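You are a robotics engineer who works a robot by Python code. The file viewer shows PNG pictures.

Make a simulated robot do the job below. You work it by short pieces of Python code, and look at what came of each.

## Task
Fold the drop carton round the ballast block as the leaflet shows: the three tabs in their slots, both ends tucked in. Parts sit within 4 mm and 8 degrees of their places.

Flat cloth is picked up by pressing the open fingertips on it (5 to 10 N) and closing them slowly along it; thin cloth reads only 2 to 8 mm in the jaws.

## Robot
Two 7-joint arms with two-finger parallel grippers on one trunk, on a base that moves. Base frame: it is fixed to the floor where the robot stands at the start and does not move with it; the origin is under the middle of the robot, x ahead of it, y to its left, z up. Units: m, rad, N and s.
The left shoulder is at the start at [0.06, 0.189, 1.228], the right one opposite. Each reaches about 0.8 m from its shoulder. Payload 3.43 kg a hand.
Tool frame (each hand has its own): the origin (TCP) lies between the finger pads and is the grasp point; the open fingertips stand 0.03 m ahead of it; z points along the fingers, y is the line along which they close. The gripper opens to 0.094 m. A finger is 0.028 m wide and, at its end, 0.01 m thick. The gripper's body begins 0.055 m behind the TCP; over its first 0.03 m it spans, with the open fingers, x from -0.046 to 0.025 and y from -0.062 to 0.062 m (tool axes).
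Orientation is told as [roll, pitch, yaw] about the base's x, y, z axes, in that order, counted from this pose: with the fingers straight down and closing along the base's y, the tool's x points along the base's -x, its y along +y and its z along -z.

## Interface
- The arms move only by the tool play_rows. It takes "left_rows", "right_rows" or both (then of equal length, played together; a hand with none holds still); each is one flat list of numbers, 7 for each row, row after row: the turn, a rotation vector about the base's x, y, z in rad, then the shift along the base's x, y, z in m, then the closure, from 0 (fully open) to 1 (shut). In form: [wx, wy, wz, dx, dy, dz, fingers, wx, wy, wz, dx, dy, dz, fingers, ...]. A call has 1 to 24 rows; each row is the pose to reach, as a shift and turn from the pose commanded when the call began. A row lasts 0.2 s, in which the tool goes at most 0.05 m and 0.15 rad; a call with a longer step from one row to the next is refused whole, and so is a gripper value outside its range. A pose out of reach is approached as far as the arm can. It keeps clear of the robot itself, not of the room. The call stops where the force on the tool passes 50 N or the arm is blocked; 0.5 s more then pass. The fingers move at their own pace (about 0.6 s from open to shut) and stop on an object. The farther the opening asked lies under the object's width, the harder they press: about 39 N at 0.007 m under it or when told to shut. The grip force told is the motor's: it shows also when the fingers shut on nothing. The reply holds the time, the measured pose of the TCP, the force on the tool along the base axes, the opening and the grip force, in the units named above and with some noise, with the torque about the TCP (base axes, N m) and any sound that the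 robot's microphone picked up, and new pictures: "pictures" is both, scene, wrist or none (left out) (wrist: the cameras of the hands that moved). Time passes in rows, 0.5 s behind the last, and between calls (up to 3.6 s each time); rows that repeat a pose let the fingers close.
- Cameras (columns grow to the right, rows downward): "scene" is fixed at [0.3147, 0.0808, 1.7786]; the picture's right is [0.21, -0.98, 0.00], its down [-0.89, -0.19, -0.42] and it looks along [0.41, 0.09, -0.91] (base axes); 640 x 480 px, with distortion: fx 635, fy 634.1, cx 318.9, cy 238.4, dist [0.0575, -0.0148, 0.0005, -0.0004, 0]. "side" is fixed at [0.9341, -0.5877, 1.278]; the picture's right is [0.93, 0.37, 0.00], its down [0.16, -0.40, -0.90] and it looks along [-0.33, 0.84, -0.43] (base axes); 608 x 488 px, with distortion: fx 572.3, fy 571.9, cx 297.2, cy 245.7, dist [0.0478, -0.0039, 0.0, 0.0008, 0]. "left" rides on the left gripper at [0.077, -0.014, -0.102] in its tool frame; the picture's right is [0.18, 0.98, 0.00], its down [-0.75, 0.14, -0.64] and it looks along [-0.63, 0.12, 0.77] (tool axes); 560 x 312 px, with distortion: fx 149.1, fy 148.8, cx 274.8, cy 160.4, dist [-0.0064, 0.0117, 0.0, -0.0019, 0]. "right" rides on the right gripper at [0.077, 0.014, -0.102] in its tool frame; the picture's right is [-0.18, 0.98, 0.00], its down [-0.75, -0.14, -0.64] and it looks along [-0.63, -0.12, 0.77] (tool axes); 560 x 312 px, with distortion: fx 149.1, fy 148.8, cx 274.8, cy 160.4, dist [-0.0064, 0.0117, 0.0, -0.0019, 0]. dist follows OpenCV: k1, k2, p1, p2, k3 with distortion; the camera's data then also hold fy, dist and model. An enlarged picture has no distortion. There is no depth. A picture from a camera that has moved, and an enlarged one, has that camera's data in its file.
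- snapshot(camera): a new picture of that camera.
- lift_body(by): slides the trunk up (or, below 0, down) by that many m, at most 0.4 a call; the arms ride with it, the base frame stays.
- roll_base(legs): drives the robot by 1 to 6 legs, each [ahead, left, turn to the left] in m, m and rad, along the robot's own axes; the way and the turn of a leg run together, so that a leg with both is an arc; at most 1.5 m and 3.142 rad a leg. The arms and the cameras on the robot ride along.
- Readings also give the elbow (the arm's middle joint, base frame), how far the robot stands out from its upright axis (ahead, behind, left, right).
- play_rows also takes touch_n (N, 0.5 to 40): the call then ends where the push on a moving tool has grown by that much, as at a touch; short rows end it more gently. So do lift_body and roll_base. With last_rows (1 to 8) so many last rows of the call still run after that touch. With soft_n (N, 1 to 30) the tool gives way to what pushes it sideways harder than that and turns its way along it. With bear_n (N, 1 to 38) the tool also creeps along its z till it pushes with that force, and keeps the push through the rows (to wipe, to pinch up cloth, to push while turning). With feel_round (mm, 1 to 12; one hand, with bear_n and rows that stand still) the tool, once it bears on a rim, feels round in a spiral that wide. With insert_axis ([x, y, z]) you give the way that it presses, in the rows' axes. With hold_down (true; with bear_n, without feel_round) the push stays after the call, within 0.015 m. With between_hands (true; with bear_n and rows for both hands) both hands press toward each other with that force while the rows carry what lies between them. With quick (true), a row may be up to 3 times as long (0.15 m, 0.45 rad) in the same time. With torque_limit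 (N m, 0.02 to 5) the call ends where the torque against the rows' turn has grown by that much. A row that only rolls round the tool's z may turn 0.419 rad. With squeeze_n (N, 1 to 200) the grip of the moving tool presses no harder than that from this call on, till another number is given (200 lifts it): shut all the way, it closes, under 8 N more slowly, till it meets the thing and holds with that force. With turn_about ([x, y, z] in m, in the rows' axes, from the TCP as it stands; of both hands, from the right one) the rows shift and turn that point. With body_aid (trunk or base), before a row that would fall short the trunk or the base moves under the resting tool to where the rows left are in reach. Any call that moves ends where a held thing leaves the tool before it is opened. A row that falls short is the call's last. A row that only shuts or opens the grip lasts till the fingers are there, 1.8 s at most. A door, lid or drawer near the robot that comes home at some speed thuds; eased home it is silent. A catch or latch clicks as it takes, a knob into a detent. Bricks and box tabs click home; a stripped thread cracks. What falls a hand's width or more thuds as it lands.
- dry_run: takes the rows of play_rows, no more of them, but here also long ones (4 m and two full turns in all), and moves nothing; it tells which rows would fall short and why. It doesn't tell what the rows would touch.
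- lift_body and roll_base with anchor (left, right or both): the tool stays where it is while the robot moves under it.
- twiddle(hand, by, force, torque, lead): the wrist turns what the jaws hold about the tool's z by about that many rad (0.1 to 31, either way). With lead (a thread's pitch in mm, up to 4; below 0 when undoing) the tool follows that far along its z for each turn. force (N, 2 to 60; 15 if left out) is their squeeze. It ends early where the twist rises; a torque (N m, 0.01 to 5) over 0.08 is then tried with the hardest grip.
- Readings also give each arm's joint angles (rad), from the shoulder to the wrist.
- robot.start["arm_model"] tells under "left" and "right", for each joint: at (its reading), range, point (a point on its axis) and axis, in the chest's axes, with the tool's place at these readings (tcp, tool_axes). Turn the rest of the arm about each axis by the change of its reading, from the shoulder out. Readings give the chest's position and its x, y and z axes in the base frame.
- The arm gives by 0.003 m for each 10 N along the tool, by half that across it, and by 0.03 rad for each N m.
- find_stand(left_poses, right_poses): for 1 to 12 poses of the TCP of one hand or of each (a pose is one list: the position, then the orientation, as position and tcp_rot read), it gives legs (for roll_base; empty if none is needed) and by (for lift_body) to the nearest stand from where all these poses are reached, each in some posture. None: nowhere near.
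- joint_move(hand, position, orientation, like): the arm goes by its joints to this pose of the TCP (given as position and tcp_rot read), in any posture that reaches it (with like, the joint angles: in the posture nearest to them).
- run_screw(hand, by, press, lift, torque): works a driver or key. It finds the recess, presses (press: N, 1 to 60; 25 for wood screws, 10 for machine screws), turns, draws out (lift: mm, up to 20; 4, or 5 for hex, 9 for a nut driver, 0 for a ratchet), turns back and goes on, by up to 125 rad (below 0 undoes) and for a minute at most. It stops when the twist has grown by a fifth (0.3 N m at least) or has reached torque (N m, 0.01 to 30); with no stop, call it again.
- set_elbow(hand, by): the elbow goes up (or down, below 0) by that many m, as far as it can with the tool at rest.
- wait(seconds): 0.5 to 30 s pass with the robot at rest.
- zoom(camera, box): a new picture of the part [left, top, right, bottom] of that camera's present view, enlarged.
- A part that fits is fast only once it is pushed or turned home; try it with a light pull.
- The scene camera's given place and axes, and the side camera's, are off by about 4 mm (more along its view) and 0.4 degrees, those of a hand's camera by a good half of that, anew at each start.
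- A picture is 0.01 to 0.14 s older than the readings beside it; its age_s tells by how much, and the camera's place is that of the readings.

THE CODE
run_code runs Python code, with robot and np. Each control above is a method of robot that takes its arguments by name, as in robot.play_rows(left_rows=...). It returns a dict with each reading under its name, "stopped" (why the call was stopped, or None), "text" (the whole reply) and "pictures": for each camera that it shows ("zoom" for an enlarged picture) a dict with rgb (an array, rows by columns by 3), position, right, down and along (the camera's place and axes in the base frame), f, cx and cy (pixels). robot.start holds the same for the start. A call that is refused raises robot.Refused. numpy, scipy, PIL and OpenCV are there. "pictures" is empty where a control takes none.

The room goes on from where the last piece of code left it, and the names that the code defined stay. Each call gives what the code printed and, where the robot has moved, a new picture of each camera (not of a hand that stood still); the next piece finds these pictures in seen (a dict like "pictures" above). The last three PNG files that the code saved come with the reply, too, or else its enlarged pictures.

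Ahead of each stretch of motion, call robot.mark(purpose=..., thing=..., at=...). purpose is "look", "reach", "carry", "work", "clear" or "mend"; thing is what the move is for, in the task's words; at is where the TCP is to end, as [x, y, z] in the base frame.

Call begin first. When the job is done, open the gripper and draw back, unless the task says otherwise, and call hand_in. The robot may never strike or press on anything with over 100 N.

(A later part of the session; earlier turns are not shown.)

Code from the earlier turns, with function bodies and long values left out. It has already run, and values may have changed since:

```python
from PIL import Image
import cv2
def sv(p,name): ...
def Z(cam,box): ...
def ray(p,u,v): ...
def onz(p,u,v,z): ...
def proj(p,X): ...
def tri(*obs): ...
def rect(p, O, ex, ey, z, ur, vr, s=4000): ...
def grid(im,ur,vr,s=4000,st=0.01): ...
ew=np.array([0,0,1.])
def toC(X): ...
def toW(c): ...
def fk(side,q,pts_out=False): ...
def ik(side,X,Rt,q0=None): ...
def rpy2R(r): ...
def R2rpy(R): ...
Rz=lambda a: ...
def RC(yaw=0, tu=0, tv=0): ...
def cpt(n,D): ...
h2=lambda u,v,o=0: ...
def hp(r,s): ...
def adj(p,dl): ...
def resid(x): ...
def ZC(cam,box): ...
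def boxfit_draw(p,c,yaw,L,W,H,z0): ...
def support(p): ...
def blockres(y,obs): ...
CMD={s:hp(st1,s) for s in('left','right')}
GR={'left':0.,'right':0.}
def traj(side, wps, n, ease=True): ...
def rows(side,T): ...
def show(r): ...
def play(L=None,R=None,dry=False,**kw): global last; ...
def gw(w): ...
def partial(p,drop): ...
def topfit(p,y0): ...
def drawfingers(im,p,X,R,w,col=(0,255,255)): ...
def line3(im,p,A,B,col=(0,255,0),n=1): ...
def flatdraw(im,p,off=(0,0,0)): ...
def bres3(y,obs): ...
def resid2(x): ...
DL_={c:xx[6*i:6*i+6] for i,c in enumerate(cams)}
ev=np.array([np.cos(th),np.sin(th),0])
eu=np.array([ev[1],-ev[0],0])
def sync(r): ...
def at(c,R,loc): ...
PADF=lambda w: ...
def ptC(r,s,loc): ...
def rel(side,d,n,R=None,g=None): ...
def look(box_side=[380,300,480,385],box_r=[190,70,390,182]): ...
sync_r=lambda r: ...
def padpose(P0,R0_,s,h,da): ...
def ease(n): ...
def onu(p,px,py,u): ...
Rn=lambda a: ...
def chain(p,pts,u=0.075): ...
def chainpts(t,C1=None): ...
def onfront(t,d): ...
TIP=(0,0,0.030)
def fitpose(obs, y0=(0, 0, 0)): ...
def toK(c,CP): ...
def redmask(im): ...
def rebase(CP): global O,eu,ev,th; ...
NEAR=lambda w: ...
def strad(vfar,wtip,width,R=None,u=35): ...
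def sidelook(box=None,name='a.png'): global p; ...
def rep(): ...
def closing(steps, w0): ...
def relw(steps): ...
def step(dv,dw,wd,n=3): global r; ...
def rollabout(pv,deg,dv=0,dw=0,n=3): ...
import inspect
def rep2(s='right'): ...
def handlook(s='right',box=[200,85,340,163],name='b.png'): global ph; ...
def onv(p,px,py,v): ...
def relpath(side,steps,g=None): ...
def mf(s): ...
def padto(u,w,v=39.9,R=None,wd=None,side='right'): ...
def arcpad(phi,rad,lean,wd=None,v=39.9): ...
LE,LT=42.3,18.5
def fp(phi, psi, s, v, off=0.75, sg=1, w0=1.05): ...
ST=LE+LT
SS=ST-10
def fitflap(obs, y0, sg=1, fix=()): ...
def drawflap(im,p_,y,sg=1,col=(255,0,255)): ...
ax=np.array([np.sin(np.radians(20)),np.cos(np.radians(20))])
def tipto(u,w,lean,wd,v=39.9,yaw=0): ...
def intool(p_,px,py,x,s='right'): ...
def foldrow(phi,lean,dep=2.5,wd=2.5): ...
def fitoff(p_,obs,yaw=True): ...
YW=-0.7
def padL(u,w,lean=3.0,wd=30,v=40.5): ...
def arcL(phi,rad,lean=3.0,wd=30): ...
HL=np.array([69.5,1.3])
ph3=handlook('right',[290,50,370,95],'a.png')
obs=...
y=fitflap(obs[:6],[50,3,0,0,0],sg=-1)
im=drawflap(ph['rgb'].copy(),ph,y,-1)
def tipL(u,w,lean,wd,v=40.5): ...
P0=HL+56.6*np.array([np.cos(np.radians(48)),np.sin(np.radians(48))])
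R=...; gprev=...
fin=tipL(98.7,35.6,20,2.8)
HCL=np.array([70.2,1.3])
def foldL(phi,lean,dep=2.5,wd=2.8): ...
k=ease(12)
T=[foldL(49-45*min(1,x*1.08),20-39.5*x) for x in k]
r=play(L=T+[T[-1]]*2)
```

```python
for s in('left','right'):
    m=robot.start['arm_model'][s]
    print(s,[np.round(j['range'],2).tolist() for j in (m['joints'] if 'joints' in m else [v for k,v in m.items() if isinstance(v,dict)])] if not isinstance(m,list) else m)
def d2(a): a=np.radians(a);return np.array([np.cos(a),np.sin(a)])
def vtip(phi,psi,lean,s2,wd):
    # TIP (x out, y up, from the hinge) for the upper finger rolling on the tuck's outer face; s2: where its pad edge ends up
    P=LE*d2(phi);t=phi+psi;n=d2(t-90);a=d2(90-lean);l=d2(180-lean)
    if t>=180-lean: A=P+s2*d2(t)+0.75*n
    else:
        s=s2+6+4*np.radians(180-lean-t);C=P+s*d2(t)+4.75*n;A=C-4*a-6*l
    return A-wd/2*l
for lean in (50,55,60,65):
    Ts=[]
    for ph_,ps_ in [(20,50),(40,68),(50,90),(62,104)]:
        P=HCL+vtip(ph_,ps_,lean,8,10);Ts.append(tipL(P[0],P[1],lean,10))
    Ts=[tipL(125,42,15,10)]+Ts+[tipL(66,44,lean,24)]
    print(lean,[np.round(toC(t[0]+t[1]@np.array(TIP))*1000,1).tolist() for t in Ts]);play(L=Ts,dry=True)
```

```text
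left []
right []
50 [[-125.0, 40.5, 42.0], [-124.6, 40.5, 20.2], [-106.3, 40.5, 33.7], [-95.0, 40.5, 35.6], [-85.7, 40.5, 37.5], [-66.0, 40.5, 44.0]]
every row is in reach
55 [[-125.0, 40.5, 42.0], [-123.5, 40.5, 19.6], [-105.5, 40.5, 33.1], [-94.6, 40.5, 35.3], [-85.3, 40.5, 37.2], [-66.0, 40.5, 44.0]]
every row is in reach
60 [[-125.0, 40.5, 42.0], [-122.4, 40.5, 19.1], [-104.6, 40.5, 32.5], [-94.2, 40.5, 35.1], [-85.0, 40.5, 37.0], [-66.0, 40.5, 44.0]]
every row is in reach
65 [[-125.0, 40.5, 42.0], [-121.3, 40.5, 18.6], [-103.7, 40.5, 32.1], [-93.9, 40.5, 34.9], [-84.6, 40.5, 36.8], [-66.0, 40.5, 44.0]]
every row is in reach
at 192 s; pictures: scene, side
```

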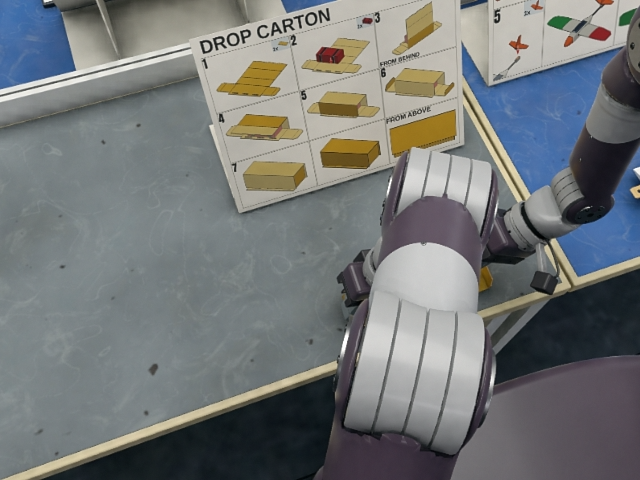

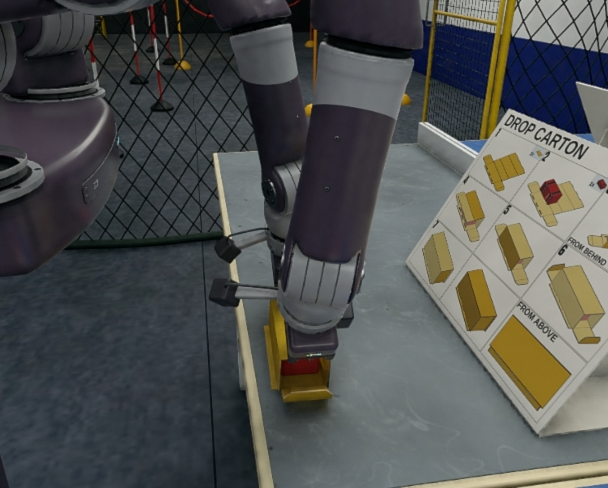

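```python
print(str(robot.start['arm_model']['left'])[:1200])
TH=55
P1=HCL+vtip(20,50,TH,8,10);print(P1)
way=[(112.6,9,-17,6.5),(113.2,15.5,-11,10),(114.5,25,-3.5,10),(117,35,4.5,10),(123,41,12.7,10),(130,41.5,21,10),(134.5,38,29.3,10),(135.5,33,37.5,10),(134.5,27.5,45,10),(132,23,51.5,10),(P1[0]+5,P1[1]+0.8,TH,10)]
import matplotlib;matplotlib.use('Agg');import matplotlib.pyplot as plt
def fingerpoly(u,w,lean,wd,sgn):
    a=d2(90-lean);l=d2(180-lean)*sgn
    prof=[(0,0),(6,0),(8.8,1.2),(10,4),(10,26),(15,26),(16.5,60),(16.5,85),(62-wd/2,85),(62-wd/2,115),(0,115),(0,0)]
    return np.array([np.array([u,w])+(wd/2+y_)*l+z_*a for y_,z_ in prof])
def scene2d(ax_,H,phi,psi):
    P=H+LE*d2(phi);Tt=P+LT*d2(phi+psi);ax_.plot([H[0]-40,H[0],P[0],Tt[0]],[H[1],H[1],P[1],Tt[1]],'y',lw=3);ax_.plot([H[0]-40,H[0]+4.3],[H[1]+46.5]*2,'y',lw=3)
fig,ax_=plt.subplots(figsize=(10,7));scene2d(ax_,HCL,20,50)
for i,wv in enumerate(way):
    if i<2: continue
    for sgn in(1,-1): ax_.plot(*fingerpoly(*wv,sgn).T,color=plt.cm.jet(i/len(way)),lw=0.8)
ax_.axhline(0.3,color='k');ax_.set_aspect('equal');ax_.set_xlim(50,240);ax_.set_ylim(-5,110);fig.savefig('a.png',dpi=100);plt.close(fig)
```

```text
{'at': [-0.10018, 0.25028, 0.35273, 2.01394, -0.00017, 0.52447, 0.10018], 'range': [[-2.25147, 2.25147], [-0.31416, 2.70526], [-0.45379, 1.65806], [0.03491, 2.56563], [-2.86234, 2.86234], [-2.00713, 0.95993], [-3.00197, 3.00197]], 'point': [[0.0586, 0.1888, -0.0995], [0.0585, 0.1888, 0.0005], [0.0974, 0.1849, 0.1543], [0.2153, 0.1731, 0.2656], [0.2884, 0.1657, 0.2081], [0.3802, 0.1565, 0.0491], [0.3803, 0.1565, -0.0209]], 'axis': [[-0.0012, 0.0, 1.0], [0.1, 0.995, 0.0001], [0.1, 0.995, 0.0001], [0.1, 0.995, 0.0001], [-0.4995, 0.0501, 0.8649], [0.1001, 0.995, 0.0002], [-0.0015, 0.0, 1.0]], 'slides': [False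, False, False, False, False, False, False], 'tcp': [0.3805, 0.1565, -0.1559], 'tool_axes': [[-1.0, 0.0001, -0.0015], [0.0001, 1.0, 0.0], [0.0015, 0.0, -1.0]]}
[123.54681551  19.60173548]
Traceback (most recent call last):
  File "code127", line 6, in <module>
    import matplotlib;matplotlib.use('Agg');import matplotlib.pyplot as plt
    ^^^^^^^^^^^^^^^^^
ModuleNotFoundError: No module named 'matplotlib'
at 192 s; pictures: none, as the robot has not moved
```

```python
def fingerpoly(u,w,lean,wd,sgn):
    a=d2(90-lean);l=d2(180-lean)*sgn
    prof=[(0,0),(6,0),(8.8,1.2),(10,4),(10,26),(15,26),(16.5,60),(16.5,85),(62-wd/2,85),(62-wd/2,115),(0,115),(0,0)]
    return np.array([np.array([u,w])+(wd/2+y_)*l+z_*a for y_,z_ in prof])
def draw2d(H,flaps,hands,x0=50,sc=6,W=1100,Hh=640,name='a.png'):
    im=np.full((Hh,W,3),255,np.uint8);tp=lambda Q:np.round(np.c_[(np.array(Q)[:,0]-x0)*sc,Hh-30-np.array(Q)[:,1]*sc]*16).astype(np.int32)
    pl_=lambda Q,c,t=1:cv2.polylines(im,[tp(Q)],False,c,t,cv2.LINE_AA,4)
    pl_([(0,H[1]-0.75),(400,H[1]-0.75)],(0,0,0));pl_([H+(-40,46.5),H+(3.6,46.5)],(220,180,0),int(1.5*sc))
    for i,(phi,psi) in enumerate(flaps):
        P=H+LE*d2(phi);pl_([H-(40,0),H,P,P+(LT-0.7)*d2(phi+psi)],(240,210,120),int(1.5*sc))
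    for i,wv in enumerate(hands):
        k=i/max(1,len(hands)-1)
        for sgn in(1,-1): pl_(fingerpoly(*wv,sgn),(int(255*k),0,int(255*(1-k))))
    Image.fromarray(im).save(name)
draw2d(HCL,[(20,50)],way[2:])
st=[(20,50),(32,60),(42,72),(49,86),(54,98),(58,104),(63,104)]
draw2d(HCL,st,[(*(HCL+vtip(a,b,TH,8,10)),TH,10) for a,b in st],x0=55,sc=11,Hh=760,name='b.png')
```

```text
at 192 s; pictures: a.png, b.png
```

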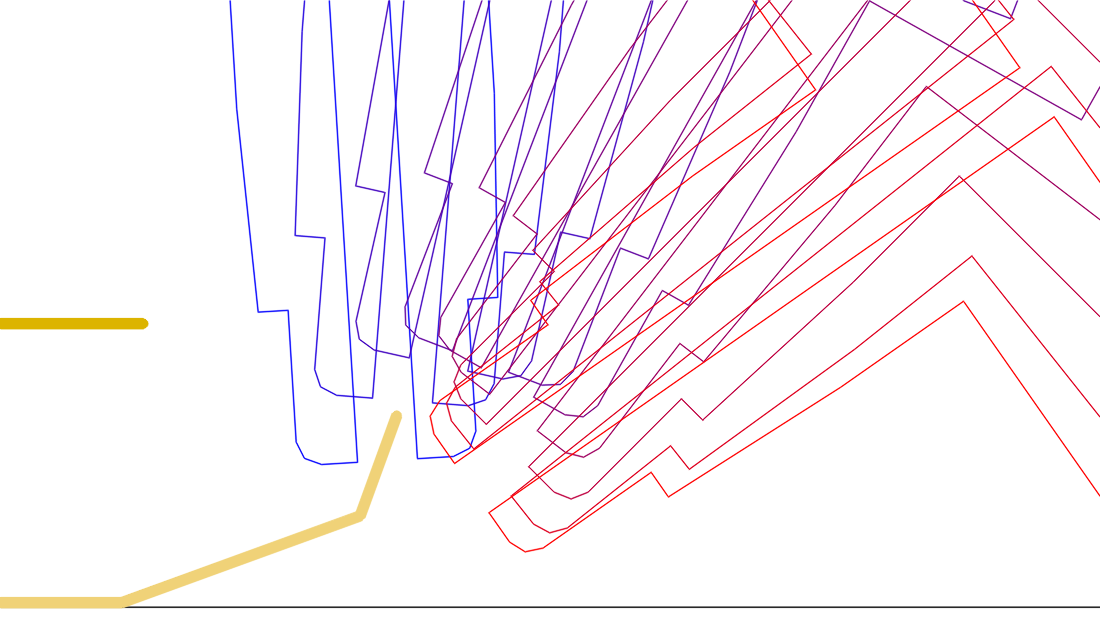

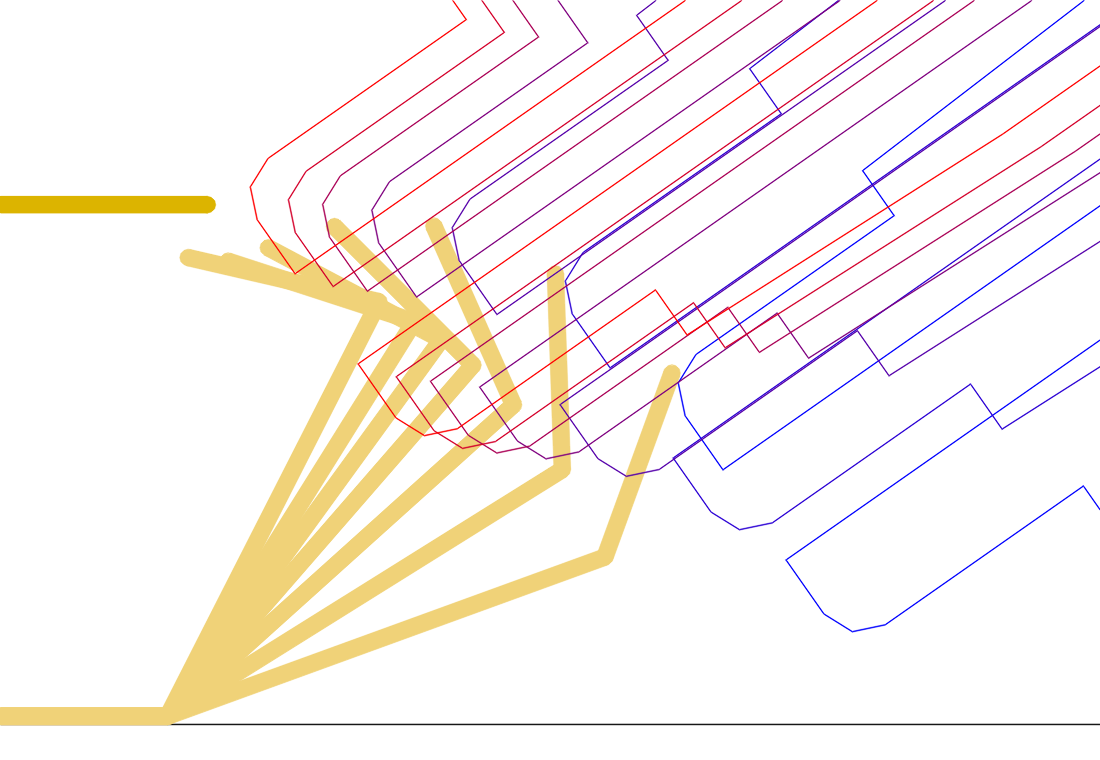

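```python
T=[tipL(*wv) for wv in way]
play(L=T,dry=True)
robot.mark(purpose='reach',thing='left end flap',at=list(T[-1][0]))
r=play(L=T+[T[-1]]*2);rep2('left');print(mf('right'),mf('left'),r['left_moment'])
ph3=handlook('right',[290,50,370,95],'a.png')
handlook('left',[195,80,335,158])
```

```text
every row is in reach
stopped: None  t 194.9
left C [-155.2   40.8   38.9] cmd [-153.1   40.5   37.6] rerr 0.5 F [ 0.5 -0.5 -0.6] w 0.0098 0.0 q [0.288, 1.124, 0.597, 1.435, 1.253, 0.96, -1.606]
right C [62.4 38.6 77.1] cmd [62.8 39.9 74. ] rerr 0.3 F [ 1.2 -0.8 11.1] w 0.0 29.8 q [0.161, 1.115, 0.113, 2.077, -1.492, -0.695, 1.306]
  | left_mean force: [0.31, -0.04, 0.25]
  | right_mean force: [-0.03, -1.76, 9.97]
  | left joints allow a turn about the tool's z of: [1.396, -4.712]
left y- pad [-127.8   40.7   25.8] y+ pad [-133.3   40.9   17.8] lean u,v -55.3 0.1 yaw -0.7
[ 1.5 -0.9 10. ] [0.2 0.3 0.2] [-0.03, -0.01, 0.0]
at 195 s; pictures: scene, left, side, a.png, b.png
```

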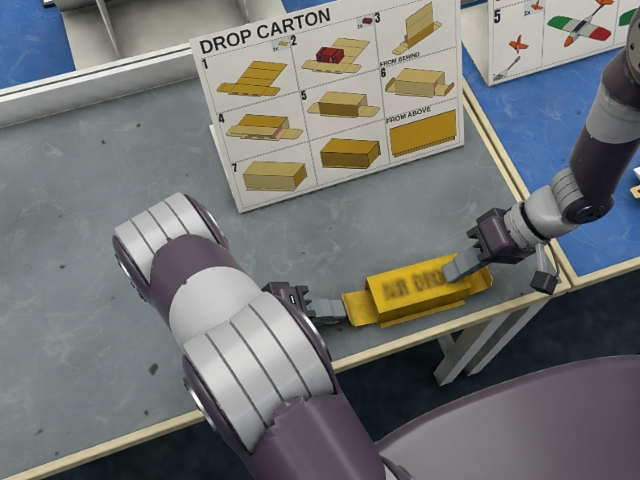

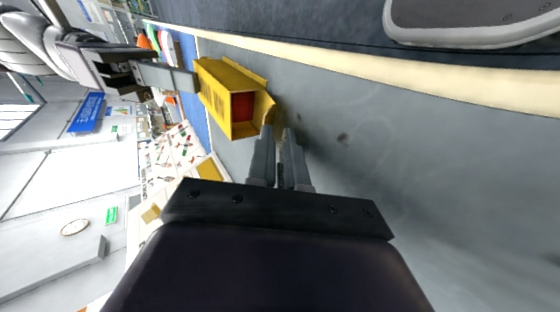

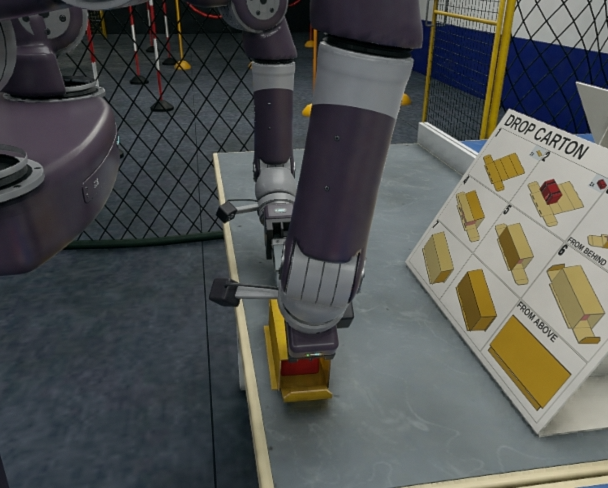

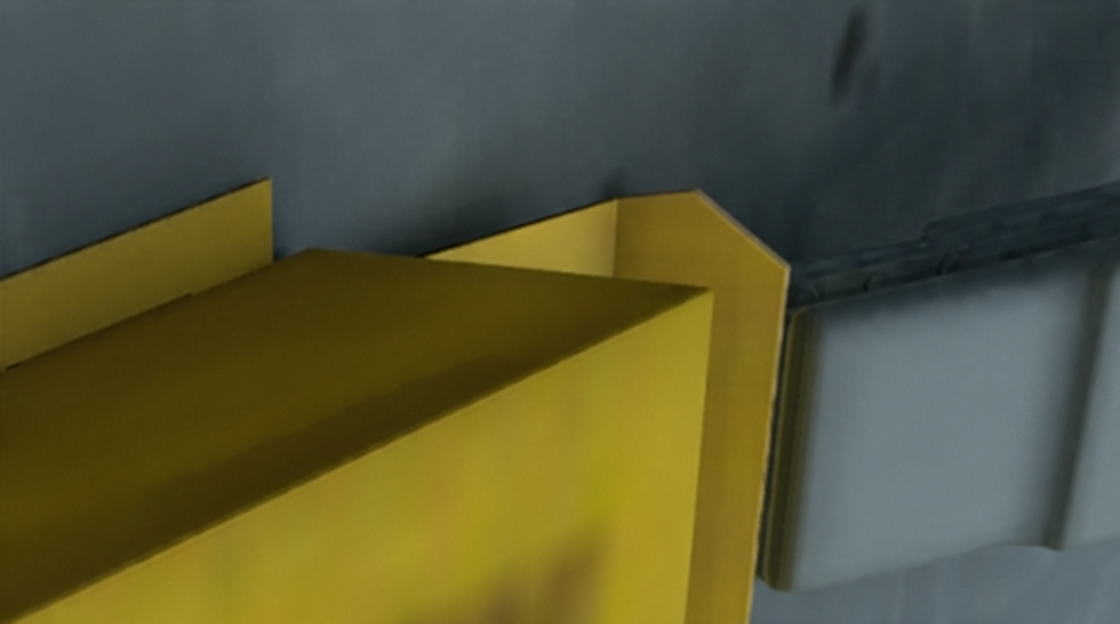

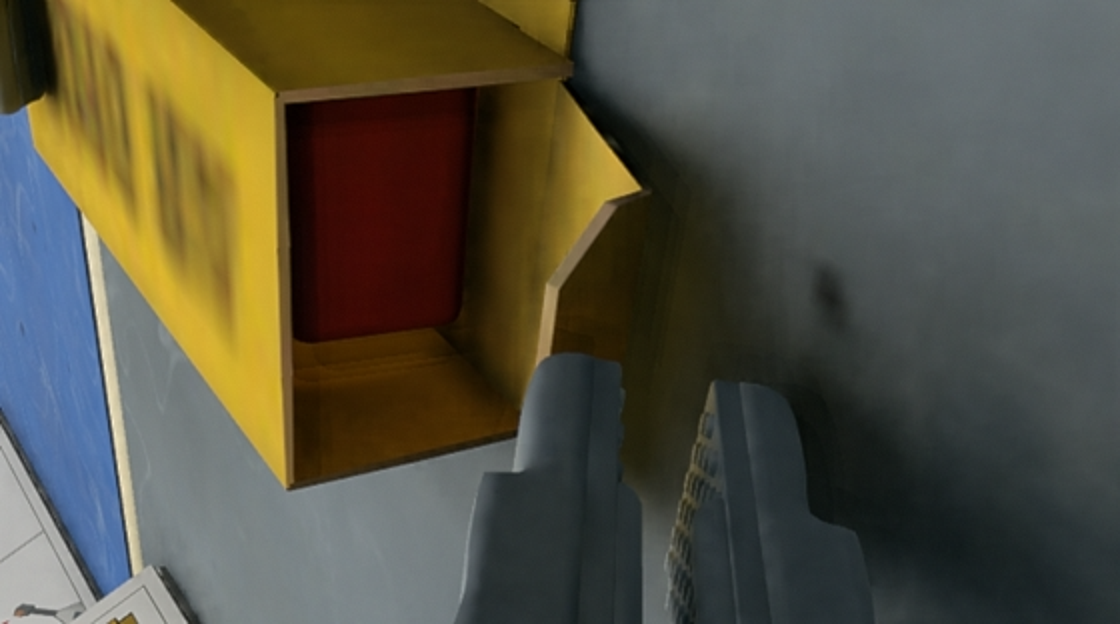

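```python
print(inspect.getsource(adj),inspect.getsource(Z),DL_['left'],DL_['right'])
z0=robot.zoom(camera='left',box=[195,80,335,158]);pz=z0['pictures']['zoom']
print([k for k in z0.keys()])
X,R=hp(r,'left')
for nm,p_ in(('raw',pz),('adj',ph)):
    print(nm,(R.T@(np.array(p_['position'])-X)*1000).round(1),(R.T@np.array(p_['along'])).round(4),(R.T@np.array(p_['right'])).round(4),p_['f'],p_['cx'],p_['cy'])
im=ph['rgb'].copy();drawfingers(im,ph,*hp(r,'left'),r['left_width']);Image.fromarray(im).resize((1120,624),Image.BICUBIC).save('b.png')
q=ZC('scene',[310,250,430,340]);Image.fromarray(q['rgb']).resize((1280,960),Image.BICUBIC).save('a.png')
```

```text
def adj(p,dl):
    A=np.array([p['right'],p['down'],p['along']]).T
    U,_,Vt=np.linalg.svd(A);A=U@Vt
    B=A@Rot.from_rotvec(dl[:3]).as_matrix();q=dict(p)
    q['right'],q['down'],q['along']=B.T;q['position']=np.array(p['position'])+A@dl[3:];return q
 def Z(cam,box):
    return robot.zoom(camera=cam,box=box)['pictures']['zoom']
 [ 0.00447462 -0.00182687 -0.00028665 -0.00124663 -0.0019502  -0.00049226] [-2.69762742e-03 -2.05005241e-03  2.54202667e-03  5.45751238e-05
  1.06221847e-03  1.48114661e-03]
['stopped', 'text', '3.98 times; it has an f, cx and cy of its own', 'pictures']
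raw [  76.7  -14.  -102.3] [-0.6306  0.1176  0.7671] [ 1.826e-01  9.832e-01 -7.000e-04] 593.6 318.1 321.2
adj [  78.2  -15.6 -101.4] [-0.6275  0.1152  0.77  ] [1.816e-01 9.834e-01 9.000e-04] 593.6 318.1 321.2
at 195 s; pictures: b.png, a.png
```

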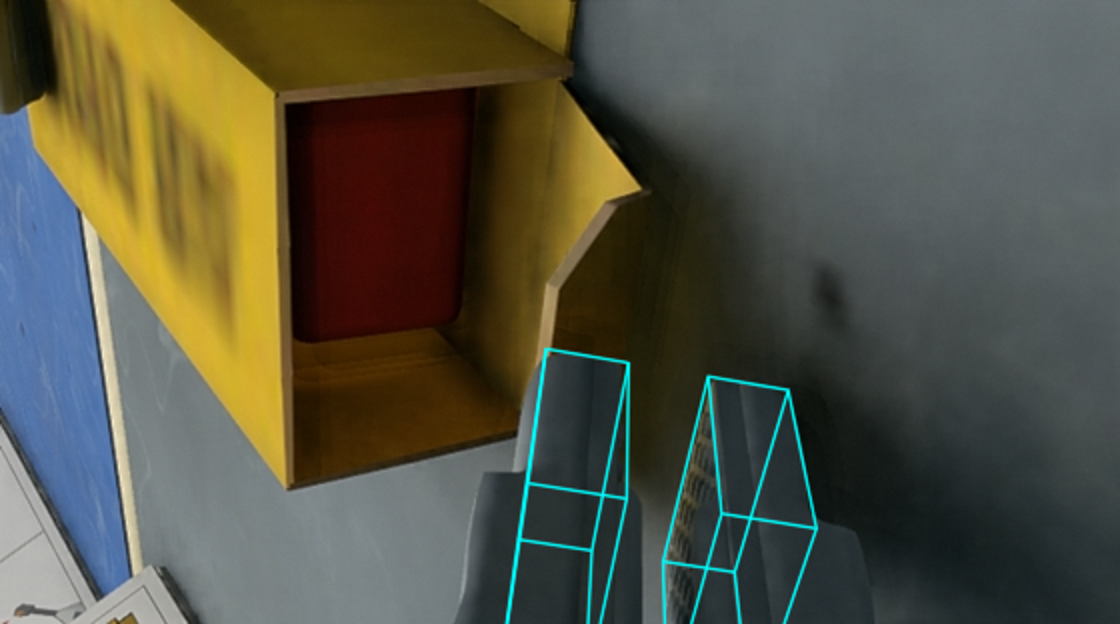

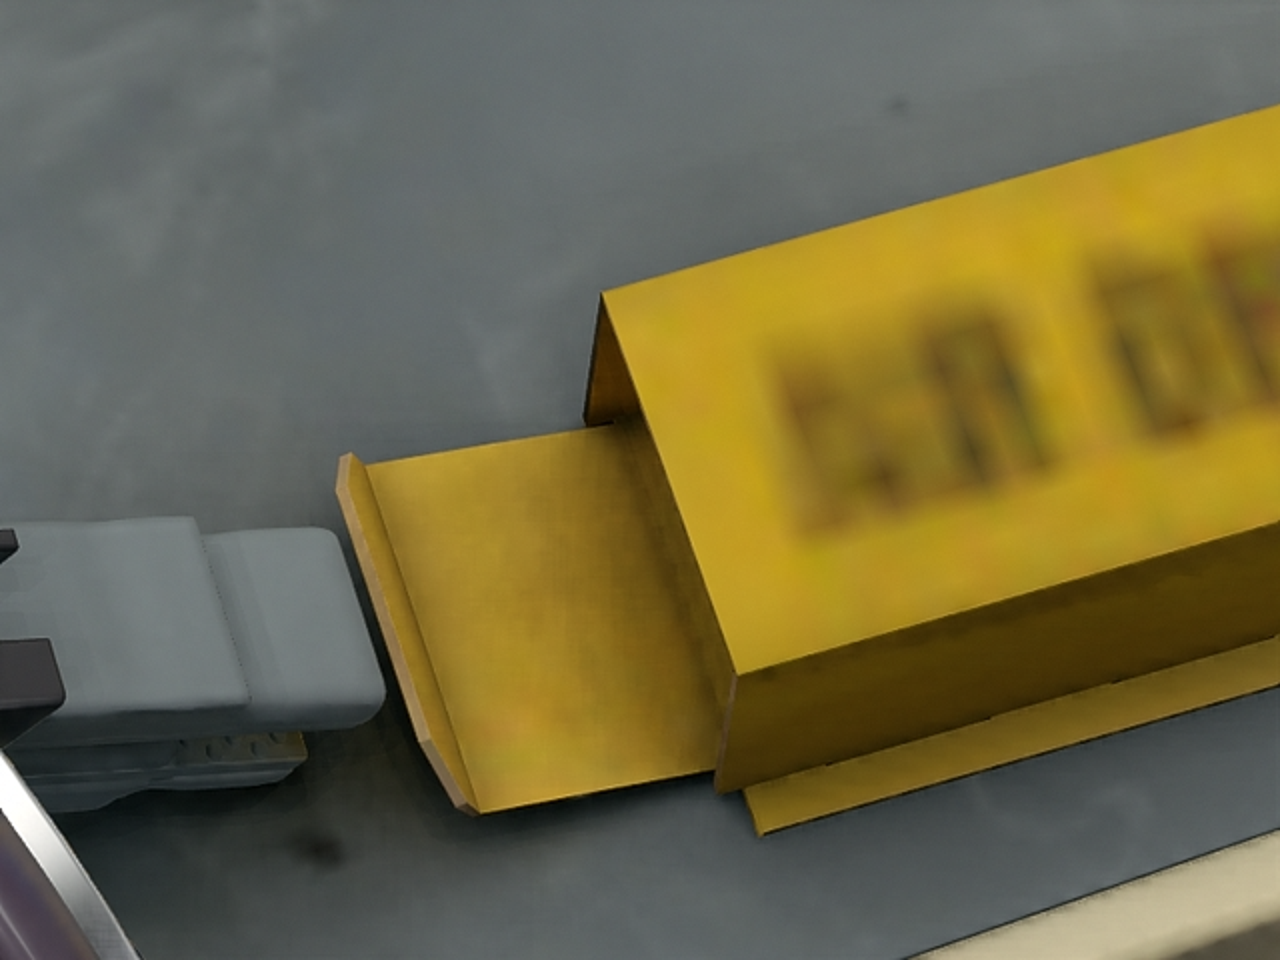

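```python
MOUNT={}
def setmount(s,p_):
    X,R=hp(r,s);A=np.array([p_['right'],p_['down'],p_['along']]).T;MOUNT[s]=(R.T@(np.array(p_['position'])-X),R.T@A)
setmount('left',ph)
def tooltrue(s,p_):
    t,Am=MOUNT[s];A=np.array([p_['right'],p_['down'],p_['along']]).T;R=A@Am.T;return np.array(p_['position'])-R@t,R
def T3(a,b,pa=None,pb=None):
    X,e=tri((ph if pa is None else pa,*h2(*a)),(q if pb is None else pb,*h2(*b)));return (toC(X)*1000).round(1),np.round(np.array(e)*1000,1)
for nm,a,b in [('lid front top',(275,93),(735,673)),('lid back top',(285,487),(601,293)),('wall bottom outer',(568,64),(718,793)),('tip front in',(547,284),(430,739)),('shoulder in',(607,201),(465,803)),('crease in',(641,190),(478,811))]:
    print(nm,*T3(a,b))
obs=[(ph,(ST,19,.75),h2(547,284)),(ph,(SS,10.7,.75),h2(607,201)),(ph,(LE-.7,10.8,.75),h2(641,190)),(ph,('b',-75,7.2,3.4),h2(568,64)),(ph,('b',-75,10.9,48.7),h2(275,93)),(ph,('b',-75,71,47.9),h2(285,487))]
y=fitflap(obs,[20,50,0,0,0],sg=-1)
def handrel(s,p_,y,sg):
    X,R=tooltrue(s,p_);w=r[s+'_width']+0.0007;H=np.array([70.7+sg*y[2],1.05+y[4]]);f=lambda loc:(lambda c:np.array([sg*c[0],c[2]])-H)(toC(X+R@np.array(loc))*1000)
    tip=f(TIP);A=f((0,sg*w/2,0.03));B=f((0,-sg*w/2,0.03));z=np.array([eu,ev,ew])@R[:,2];lean=np.degrees(np.arctan2(-sg*z[0],-z[2]));a=d2(90-lean)
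    c=toC(CMD[s][0]+CMD[s][1]@np.array(TIP))*1000
    P=LE*d2(y[0]);Tt=P+LT*d2(y[0]+y[1])
    print('TIP',tip.round(1),'A',A.round(1),'B',B.round(1),'lean',lean.round(1),'Hcmd',(np.array([sg*c[0],c[2]])-tip).round(1),'plane over lid corner',((tip-np.array([4.3,47.3]))@a).round(1),'crease',P.round(1),'tuck tip',Tt.round(1),'A from crease',((A-P)@d2(y[0]+y[1])).round(1),((A-P)@d2(y[0]+y[1]-90)).round(1),'B off panel',(B@d2(y[0]-90)-.75).round(1),'below crease',(LE-B@d2(y[0])).round(1))
    return tip
handrel('left',ph,y,-1)
print('block',onu(ph,*h2(380,337),-0.0505+y[2]/1000).round(1),onu(ph,*h2(466,220),-0.0505+y[2]/1000).round(1),onu(ph,*h2(440,91),-0.0505+y[2]/1000).round(1))
```

```text
lid front top [-76.1  12.3  48.4] [0.4 0.4]
lid back top [-75.7  72.4  48.2] [0.7 0.7]
wall bottom outer [-75.9   8.7   4.4] [0.2 0.2]
tip front in [-118.    20.6   32. ] [0.1 0.1]
shoulder in [-114.8   12.6   22.6] [0.2 0.2]
crease in [-112.3   12.8   15.8] [0.3 0.3]
phi psi du dv dw [17.4 50.9  0.9  2.3 -0.6] res [ 0.9 -0.7 -0.6 -1.6 -0.  -2.6  0.9  1.4 -1.9  2.9  1.   1.1]
TIP [60.8 21.4] A [57.8 25.7] B [63.8 17.1] lean 55.3 Hcmd [67.8 -1. ] plane over lid corner 31.7 crease [40.4 12.6] tuck tip [47.2 29.8] A from crease 18.6 11.3 B off panel 2.0 below crease -23.6
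block [-49.6  62.2  19.8] [-49.6  42.    4.1] [-49.6  20.4  10.6]
at 195 s; pictures: none, as the robot has not moved
```

```python
HV=np.array([69.0,0.0])
def vL(phi,psi,s2=7.5,wd=10,lean=55):
    P=HV+vtip(phi,psi,lean,s2,wd);return tipL(P[0],P[1],lean,wd,v=41)
st=[(18.5,51),(25,55),(32,60),(39,68),(45,78),(50,89),(53,97),(54,100)]
T=[vL(*s_) for s_ in st]
print([np.round(toC(t[0]+t[1]@np.array(TIP))*1000,1).tolist() for t in T])
robot.mark(purpose='work',thing='fold the left end up and tuck it in',at=list(T[-1][0]))
r=play(L=T+[T[-1]]*2);rep2('left');print(mf('right'),mf('left'),r['left_moment'])
handlook('left',[222,92,318,146])
def scenelook(box=[340,270,400,315]):
    global q
    q=ZC('scene',box);Image.fromarray(q['rgb']).resize((1280,960),Image.BICUBIC).save('a.png')
scenelook([335,265,415,325])
```

```text
[[-122.7, 41.0, 16.7], [-117.9, 41.0, 22.1], [-112.1, 41.0, 27.1], [-105.1, 41.0, 30.8], [-98.5, 41.0, 32.6], [-93.9, 41.0, 33.8], [-91.2, 41.0, 34.1], [-90.3, 41.0, 34.1]]
stopped: None  t 196.9
left C [-121.2   40.5   55.8] cmd [-114.9   41.    51.3] rerr 0.4 F [-10.4  -0.5  12.2] w 0.0093 0.1 q [0.182, 1.044, 0.637, 1.492, 1.37, 0.96, -1.621]
right C [62.4 38.6 77.2] cmd [62.8 39.9 74. ] rerr 0.3 F [ 3.5  0.1 10.2] w 0.0 30.4 q [0.162, 1.115, 0.112, 2.077, -1.494, -0.691, 1.307]
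  | left_mean force: [-6.1, 8.45, 11.4]
  | right_mean force: [2.33, -3.4, 10.17]
  | left joints allow a turn about the tool's z of: [1.396, -4.712]
left y- pad [-93.8  40.4  42.6] y+ pad [-99.1  40.6  34.9] lean u,v -55.4 0.0 yaw -0.5
[ 4.1  0.4 10.2] [-10.3  -1.3  11.4] [-0.12, 0.19, -0.18]
at 197 s; pictures: scene, left, side, b.png, a.png
```

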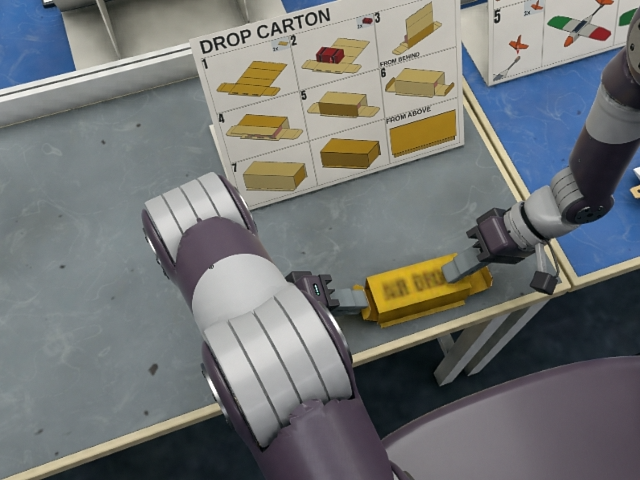

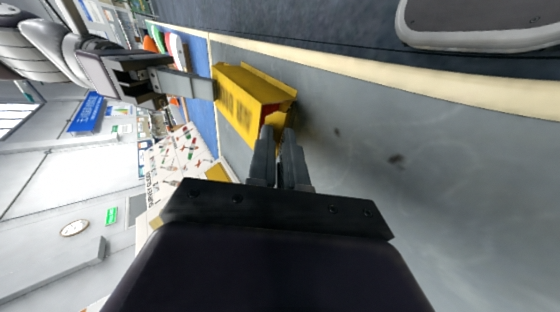

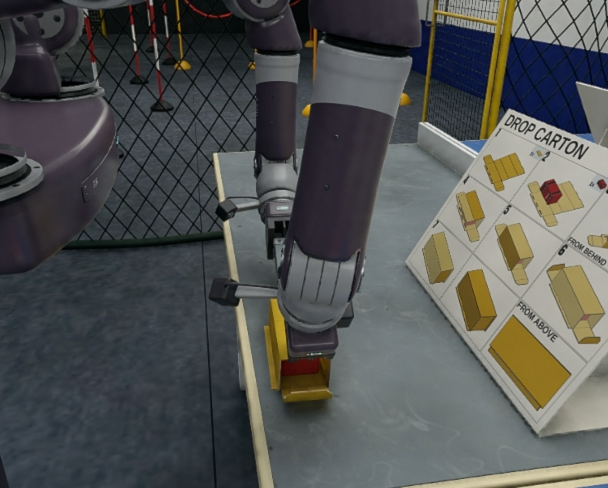

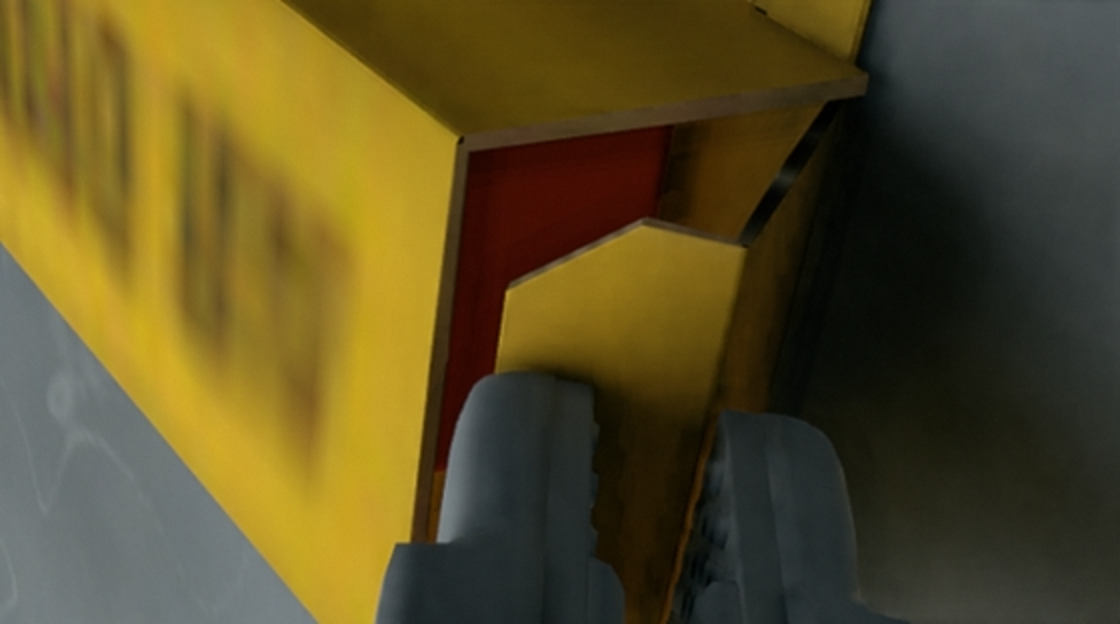

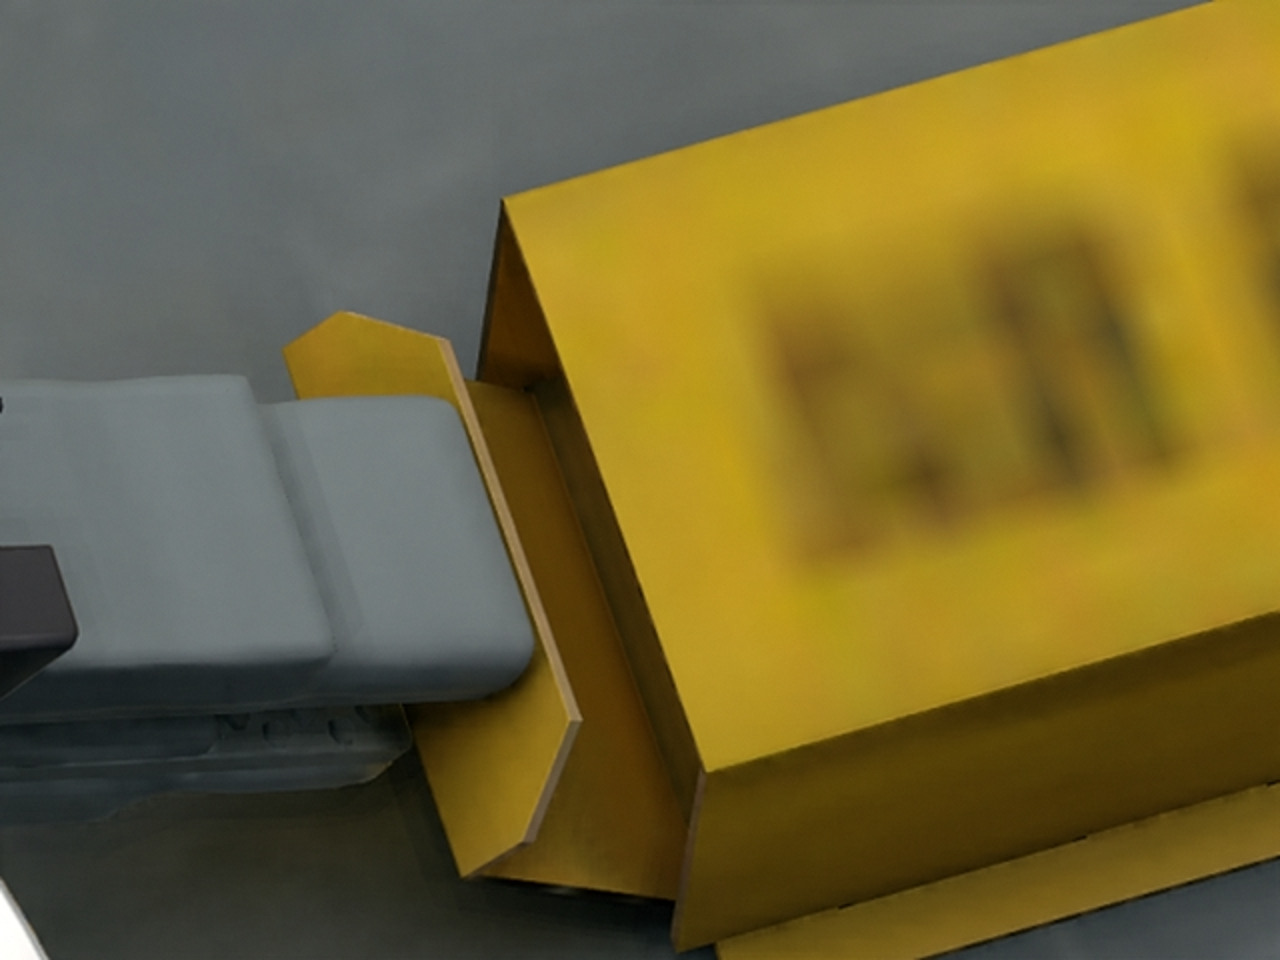

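```python
for nm,a,b in [('lid front top',(459,139),(706,771)),('wall bottom outer',(866,75),(677,951)),('tip front out',(507,291),(570,720)),('shoulder out',(643,223),(524,841)),('crease out',(746,247),(464,877))]:
    print(nm,*T3(a,b))
obs=[(ph,(ST,19,-.75),h2(507,291)),(ph,(SS,10.7,-.75),h2(643,223)),(ph,(LE+.01,10.7,-.75),h2(746,247)),(ph,('b',-75,7.2,3.4),h2(866,75)),(ph,('b',-75,10.5,48.4),h2(459,139)),
(q,(ST,19,-.75),h2(570,720)),(q,(ST,59.3,-.75),h2(438,339)),(q,(SS,10.7,-.75),h2(524,841)),(q,(SS,67.5,-.75),h2(340,312)),(q,(LE+.01,10.7,-.75),h2(464,877)),(q,(LE+.01,67.5,-.75),h2(283,350)),(q,('b',-75,10.5,48.4),h2(706,771)),(q,('b',-75,70.5,48),h2(503,199))]
y=fitflap(obs,[50,80,0,0,0],sg=-1);handrel('left',ph,y,-1)
y=fitflap(obs[:5],[50,80,0,0,0],sg=-1);handrel('left',ph,y,-1)
y=fitflap(obs[5:],[50,80,0,0,0],sg=-1)
```

```text
lid front top [-75.9  12.9  48.4] [0.4 0.4]
wall bottom outer [-75.9   9.2   4.4] [0.5 0.5]
tip front out [-86.8  21.   49.3] [0.4 0.4]
shoulder out [-93.5  13.1  42.1] [0.4 0.4]
crease out [-99.   13.1  36.1] [0.5 0.5]
phi psi du dv dw [51.3 80.5 -1.2  2.2  0.8] res [ 0.2 -1.9  2.  -4.6  3.8 -5.   2.2 -1.  -2.8 -2.8 -0.5 -2.9 -1.5 -3.6
  0.1 -1.  -1.  -5.  -0.6 -0.4 -2.  -4.4 -1.9 -2.3 -1.4  0.9]
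TIP [23.4 36.9] A [20.5 41. ] B [26.2 32.7] lean 55.4 Hcmd [66.9 -2.8] plane over lid corner 9.8 crease [26.5 33. ] tuck tip [14.1 46.8] A from crease 9.9 0.9 B off panel -0.8 below crease 0.4
phi psi du dv dw [51.6 79.8  0.4  3.5 -0.6] res [-0.4  0.5  0.2 -1.6  1.1 -2.3  0.4  2.8 -1.3  1. ]
TIP [25.  38.2] A [22.1 42.3] B [27.8 34.1] lean 55.4 Hcmd [65.4 -4.1] plane over lid corner 11.8 crease [26.3 33.2] tuck tip [14. 47.] A from crease 9.6 3.0 B off panel -0.1 below crease -1.7
phi psi du dv dw [50.6 81.8 -0.1  3.  -3. ] res [ 0.3 -0.6 -0.4 -0.5  0.6  1.  -0.1 -1.9 -0.2  1.6 -1.2 -1.4  0.1 -1.2
  1.   3. ]
at 197 s; pictures: none, as the robot has not moved
```

```python
a55=d2(35);l55=d2(125)
Pn=HV+np.array([23.4,36.9])+0.9*a55
P2=Pn-1.7*l55
T=[tipL(*(Pn-2*a55),55,10,v=41),tipL(*Pn,55,10,v=41),tipL(*P2,55,10,v=41),tipL(*P2,55,13.4,v=41),tipL(*P2,55,13.4,v=41)]
T+=[vL(a,b,9.8,13.4) for a,b in [(51.5,85),(52.5,91),(53.5,97),(54.5,101)]]
print([np.round(toC(t[0]+t[1]@np.array(TIP))*1000,1).tolist() for t in T])
robot.mark(purpose='mend',thing='fold the left end up and tuck it in',at=list(T[-1][0]))
r=play(L=T+[T[-1]]*2);rep2('left');print(mf('right'),mf('left'),r['left_moment'])
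handlook('left',[222,92,318,146]);scenelook([335,265,415,325])
```

```text
[[-91.5, 41.0, 36.3], [-93.1, 41.0, 37.4], [-94.1, 41.0, 36.0], [-94.1, 41.0, 36.0], [-94.1, 41.0, 36.0], [-92.6, 41.0, 34.9], [-91.2, 41.0, 34.5], [-89.8, 41.0, 34.0], [-88.8, 41.0, 33.7]]
stopped: None  t 199.7
left C [-115.9   41.3   52.1] cmd [-113.4   41.    50.9] rerr 0.4 F [-0.8  0.2  1.2] w 0.0138 0.4 q [0.169, 1.052, 0.642, 1.482, 1.386, 0.96, -1.627]
right C [62.6 38.7 77.2] cmd [62.8 39.9 74. ] rerr 0.3 F [ 1.8 -0.8 11.2] w 0.0 29.2 q [0.161, 1.115, 0.113, 2.077, -1.492, -0.695, 1.306]
  | left_mean force: [-0.72, 0.81, 0.91]
  | right_mean force: [0.99, -1.73, 10.31]
  | left joints allow a turn about the tool's z of: [1.396, -4.712]
left y- pad [-87.3  41.2  40.7] y+ pad [-95.2  41.4  29.4] lean u,v -55.4 0.1 yaw -0.5
[ 2.   0.  10.3] [-1.1 -0.2  0.9] [-0.06, 0.01, 0.0]
at 200 s; pictures: scene, left, side, b.png, a.png
```

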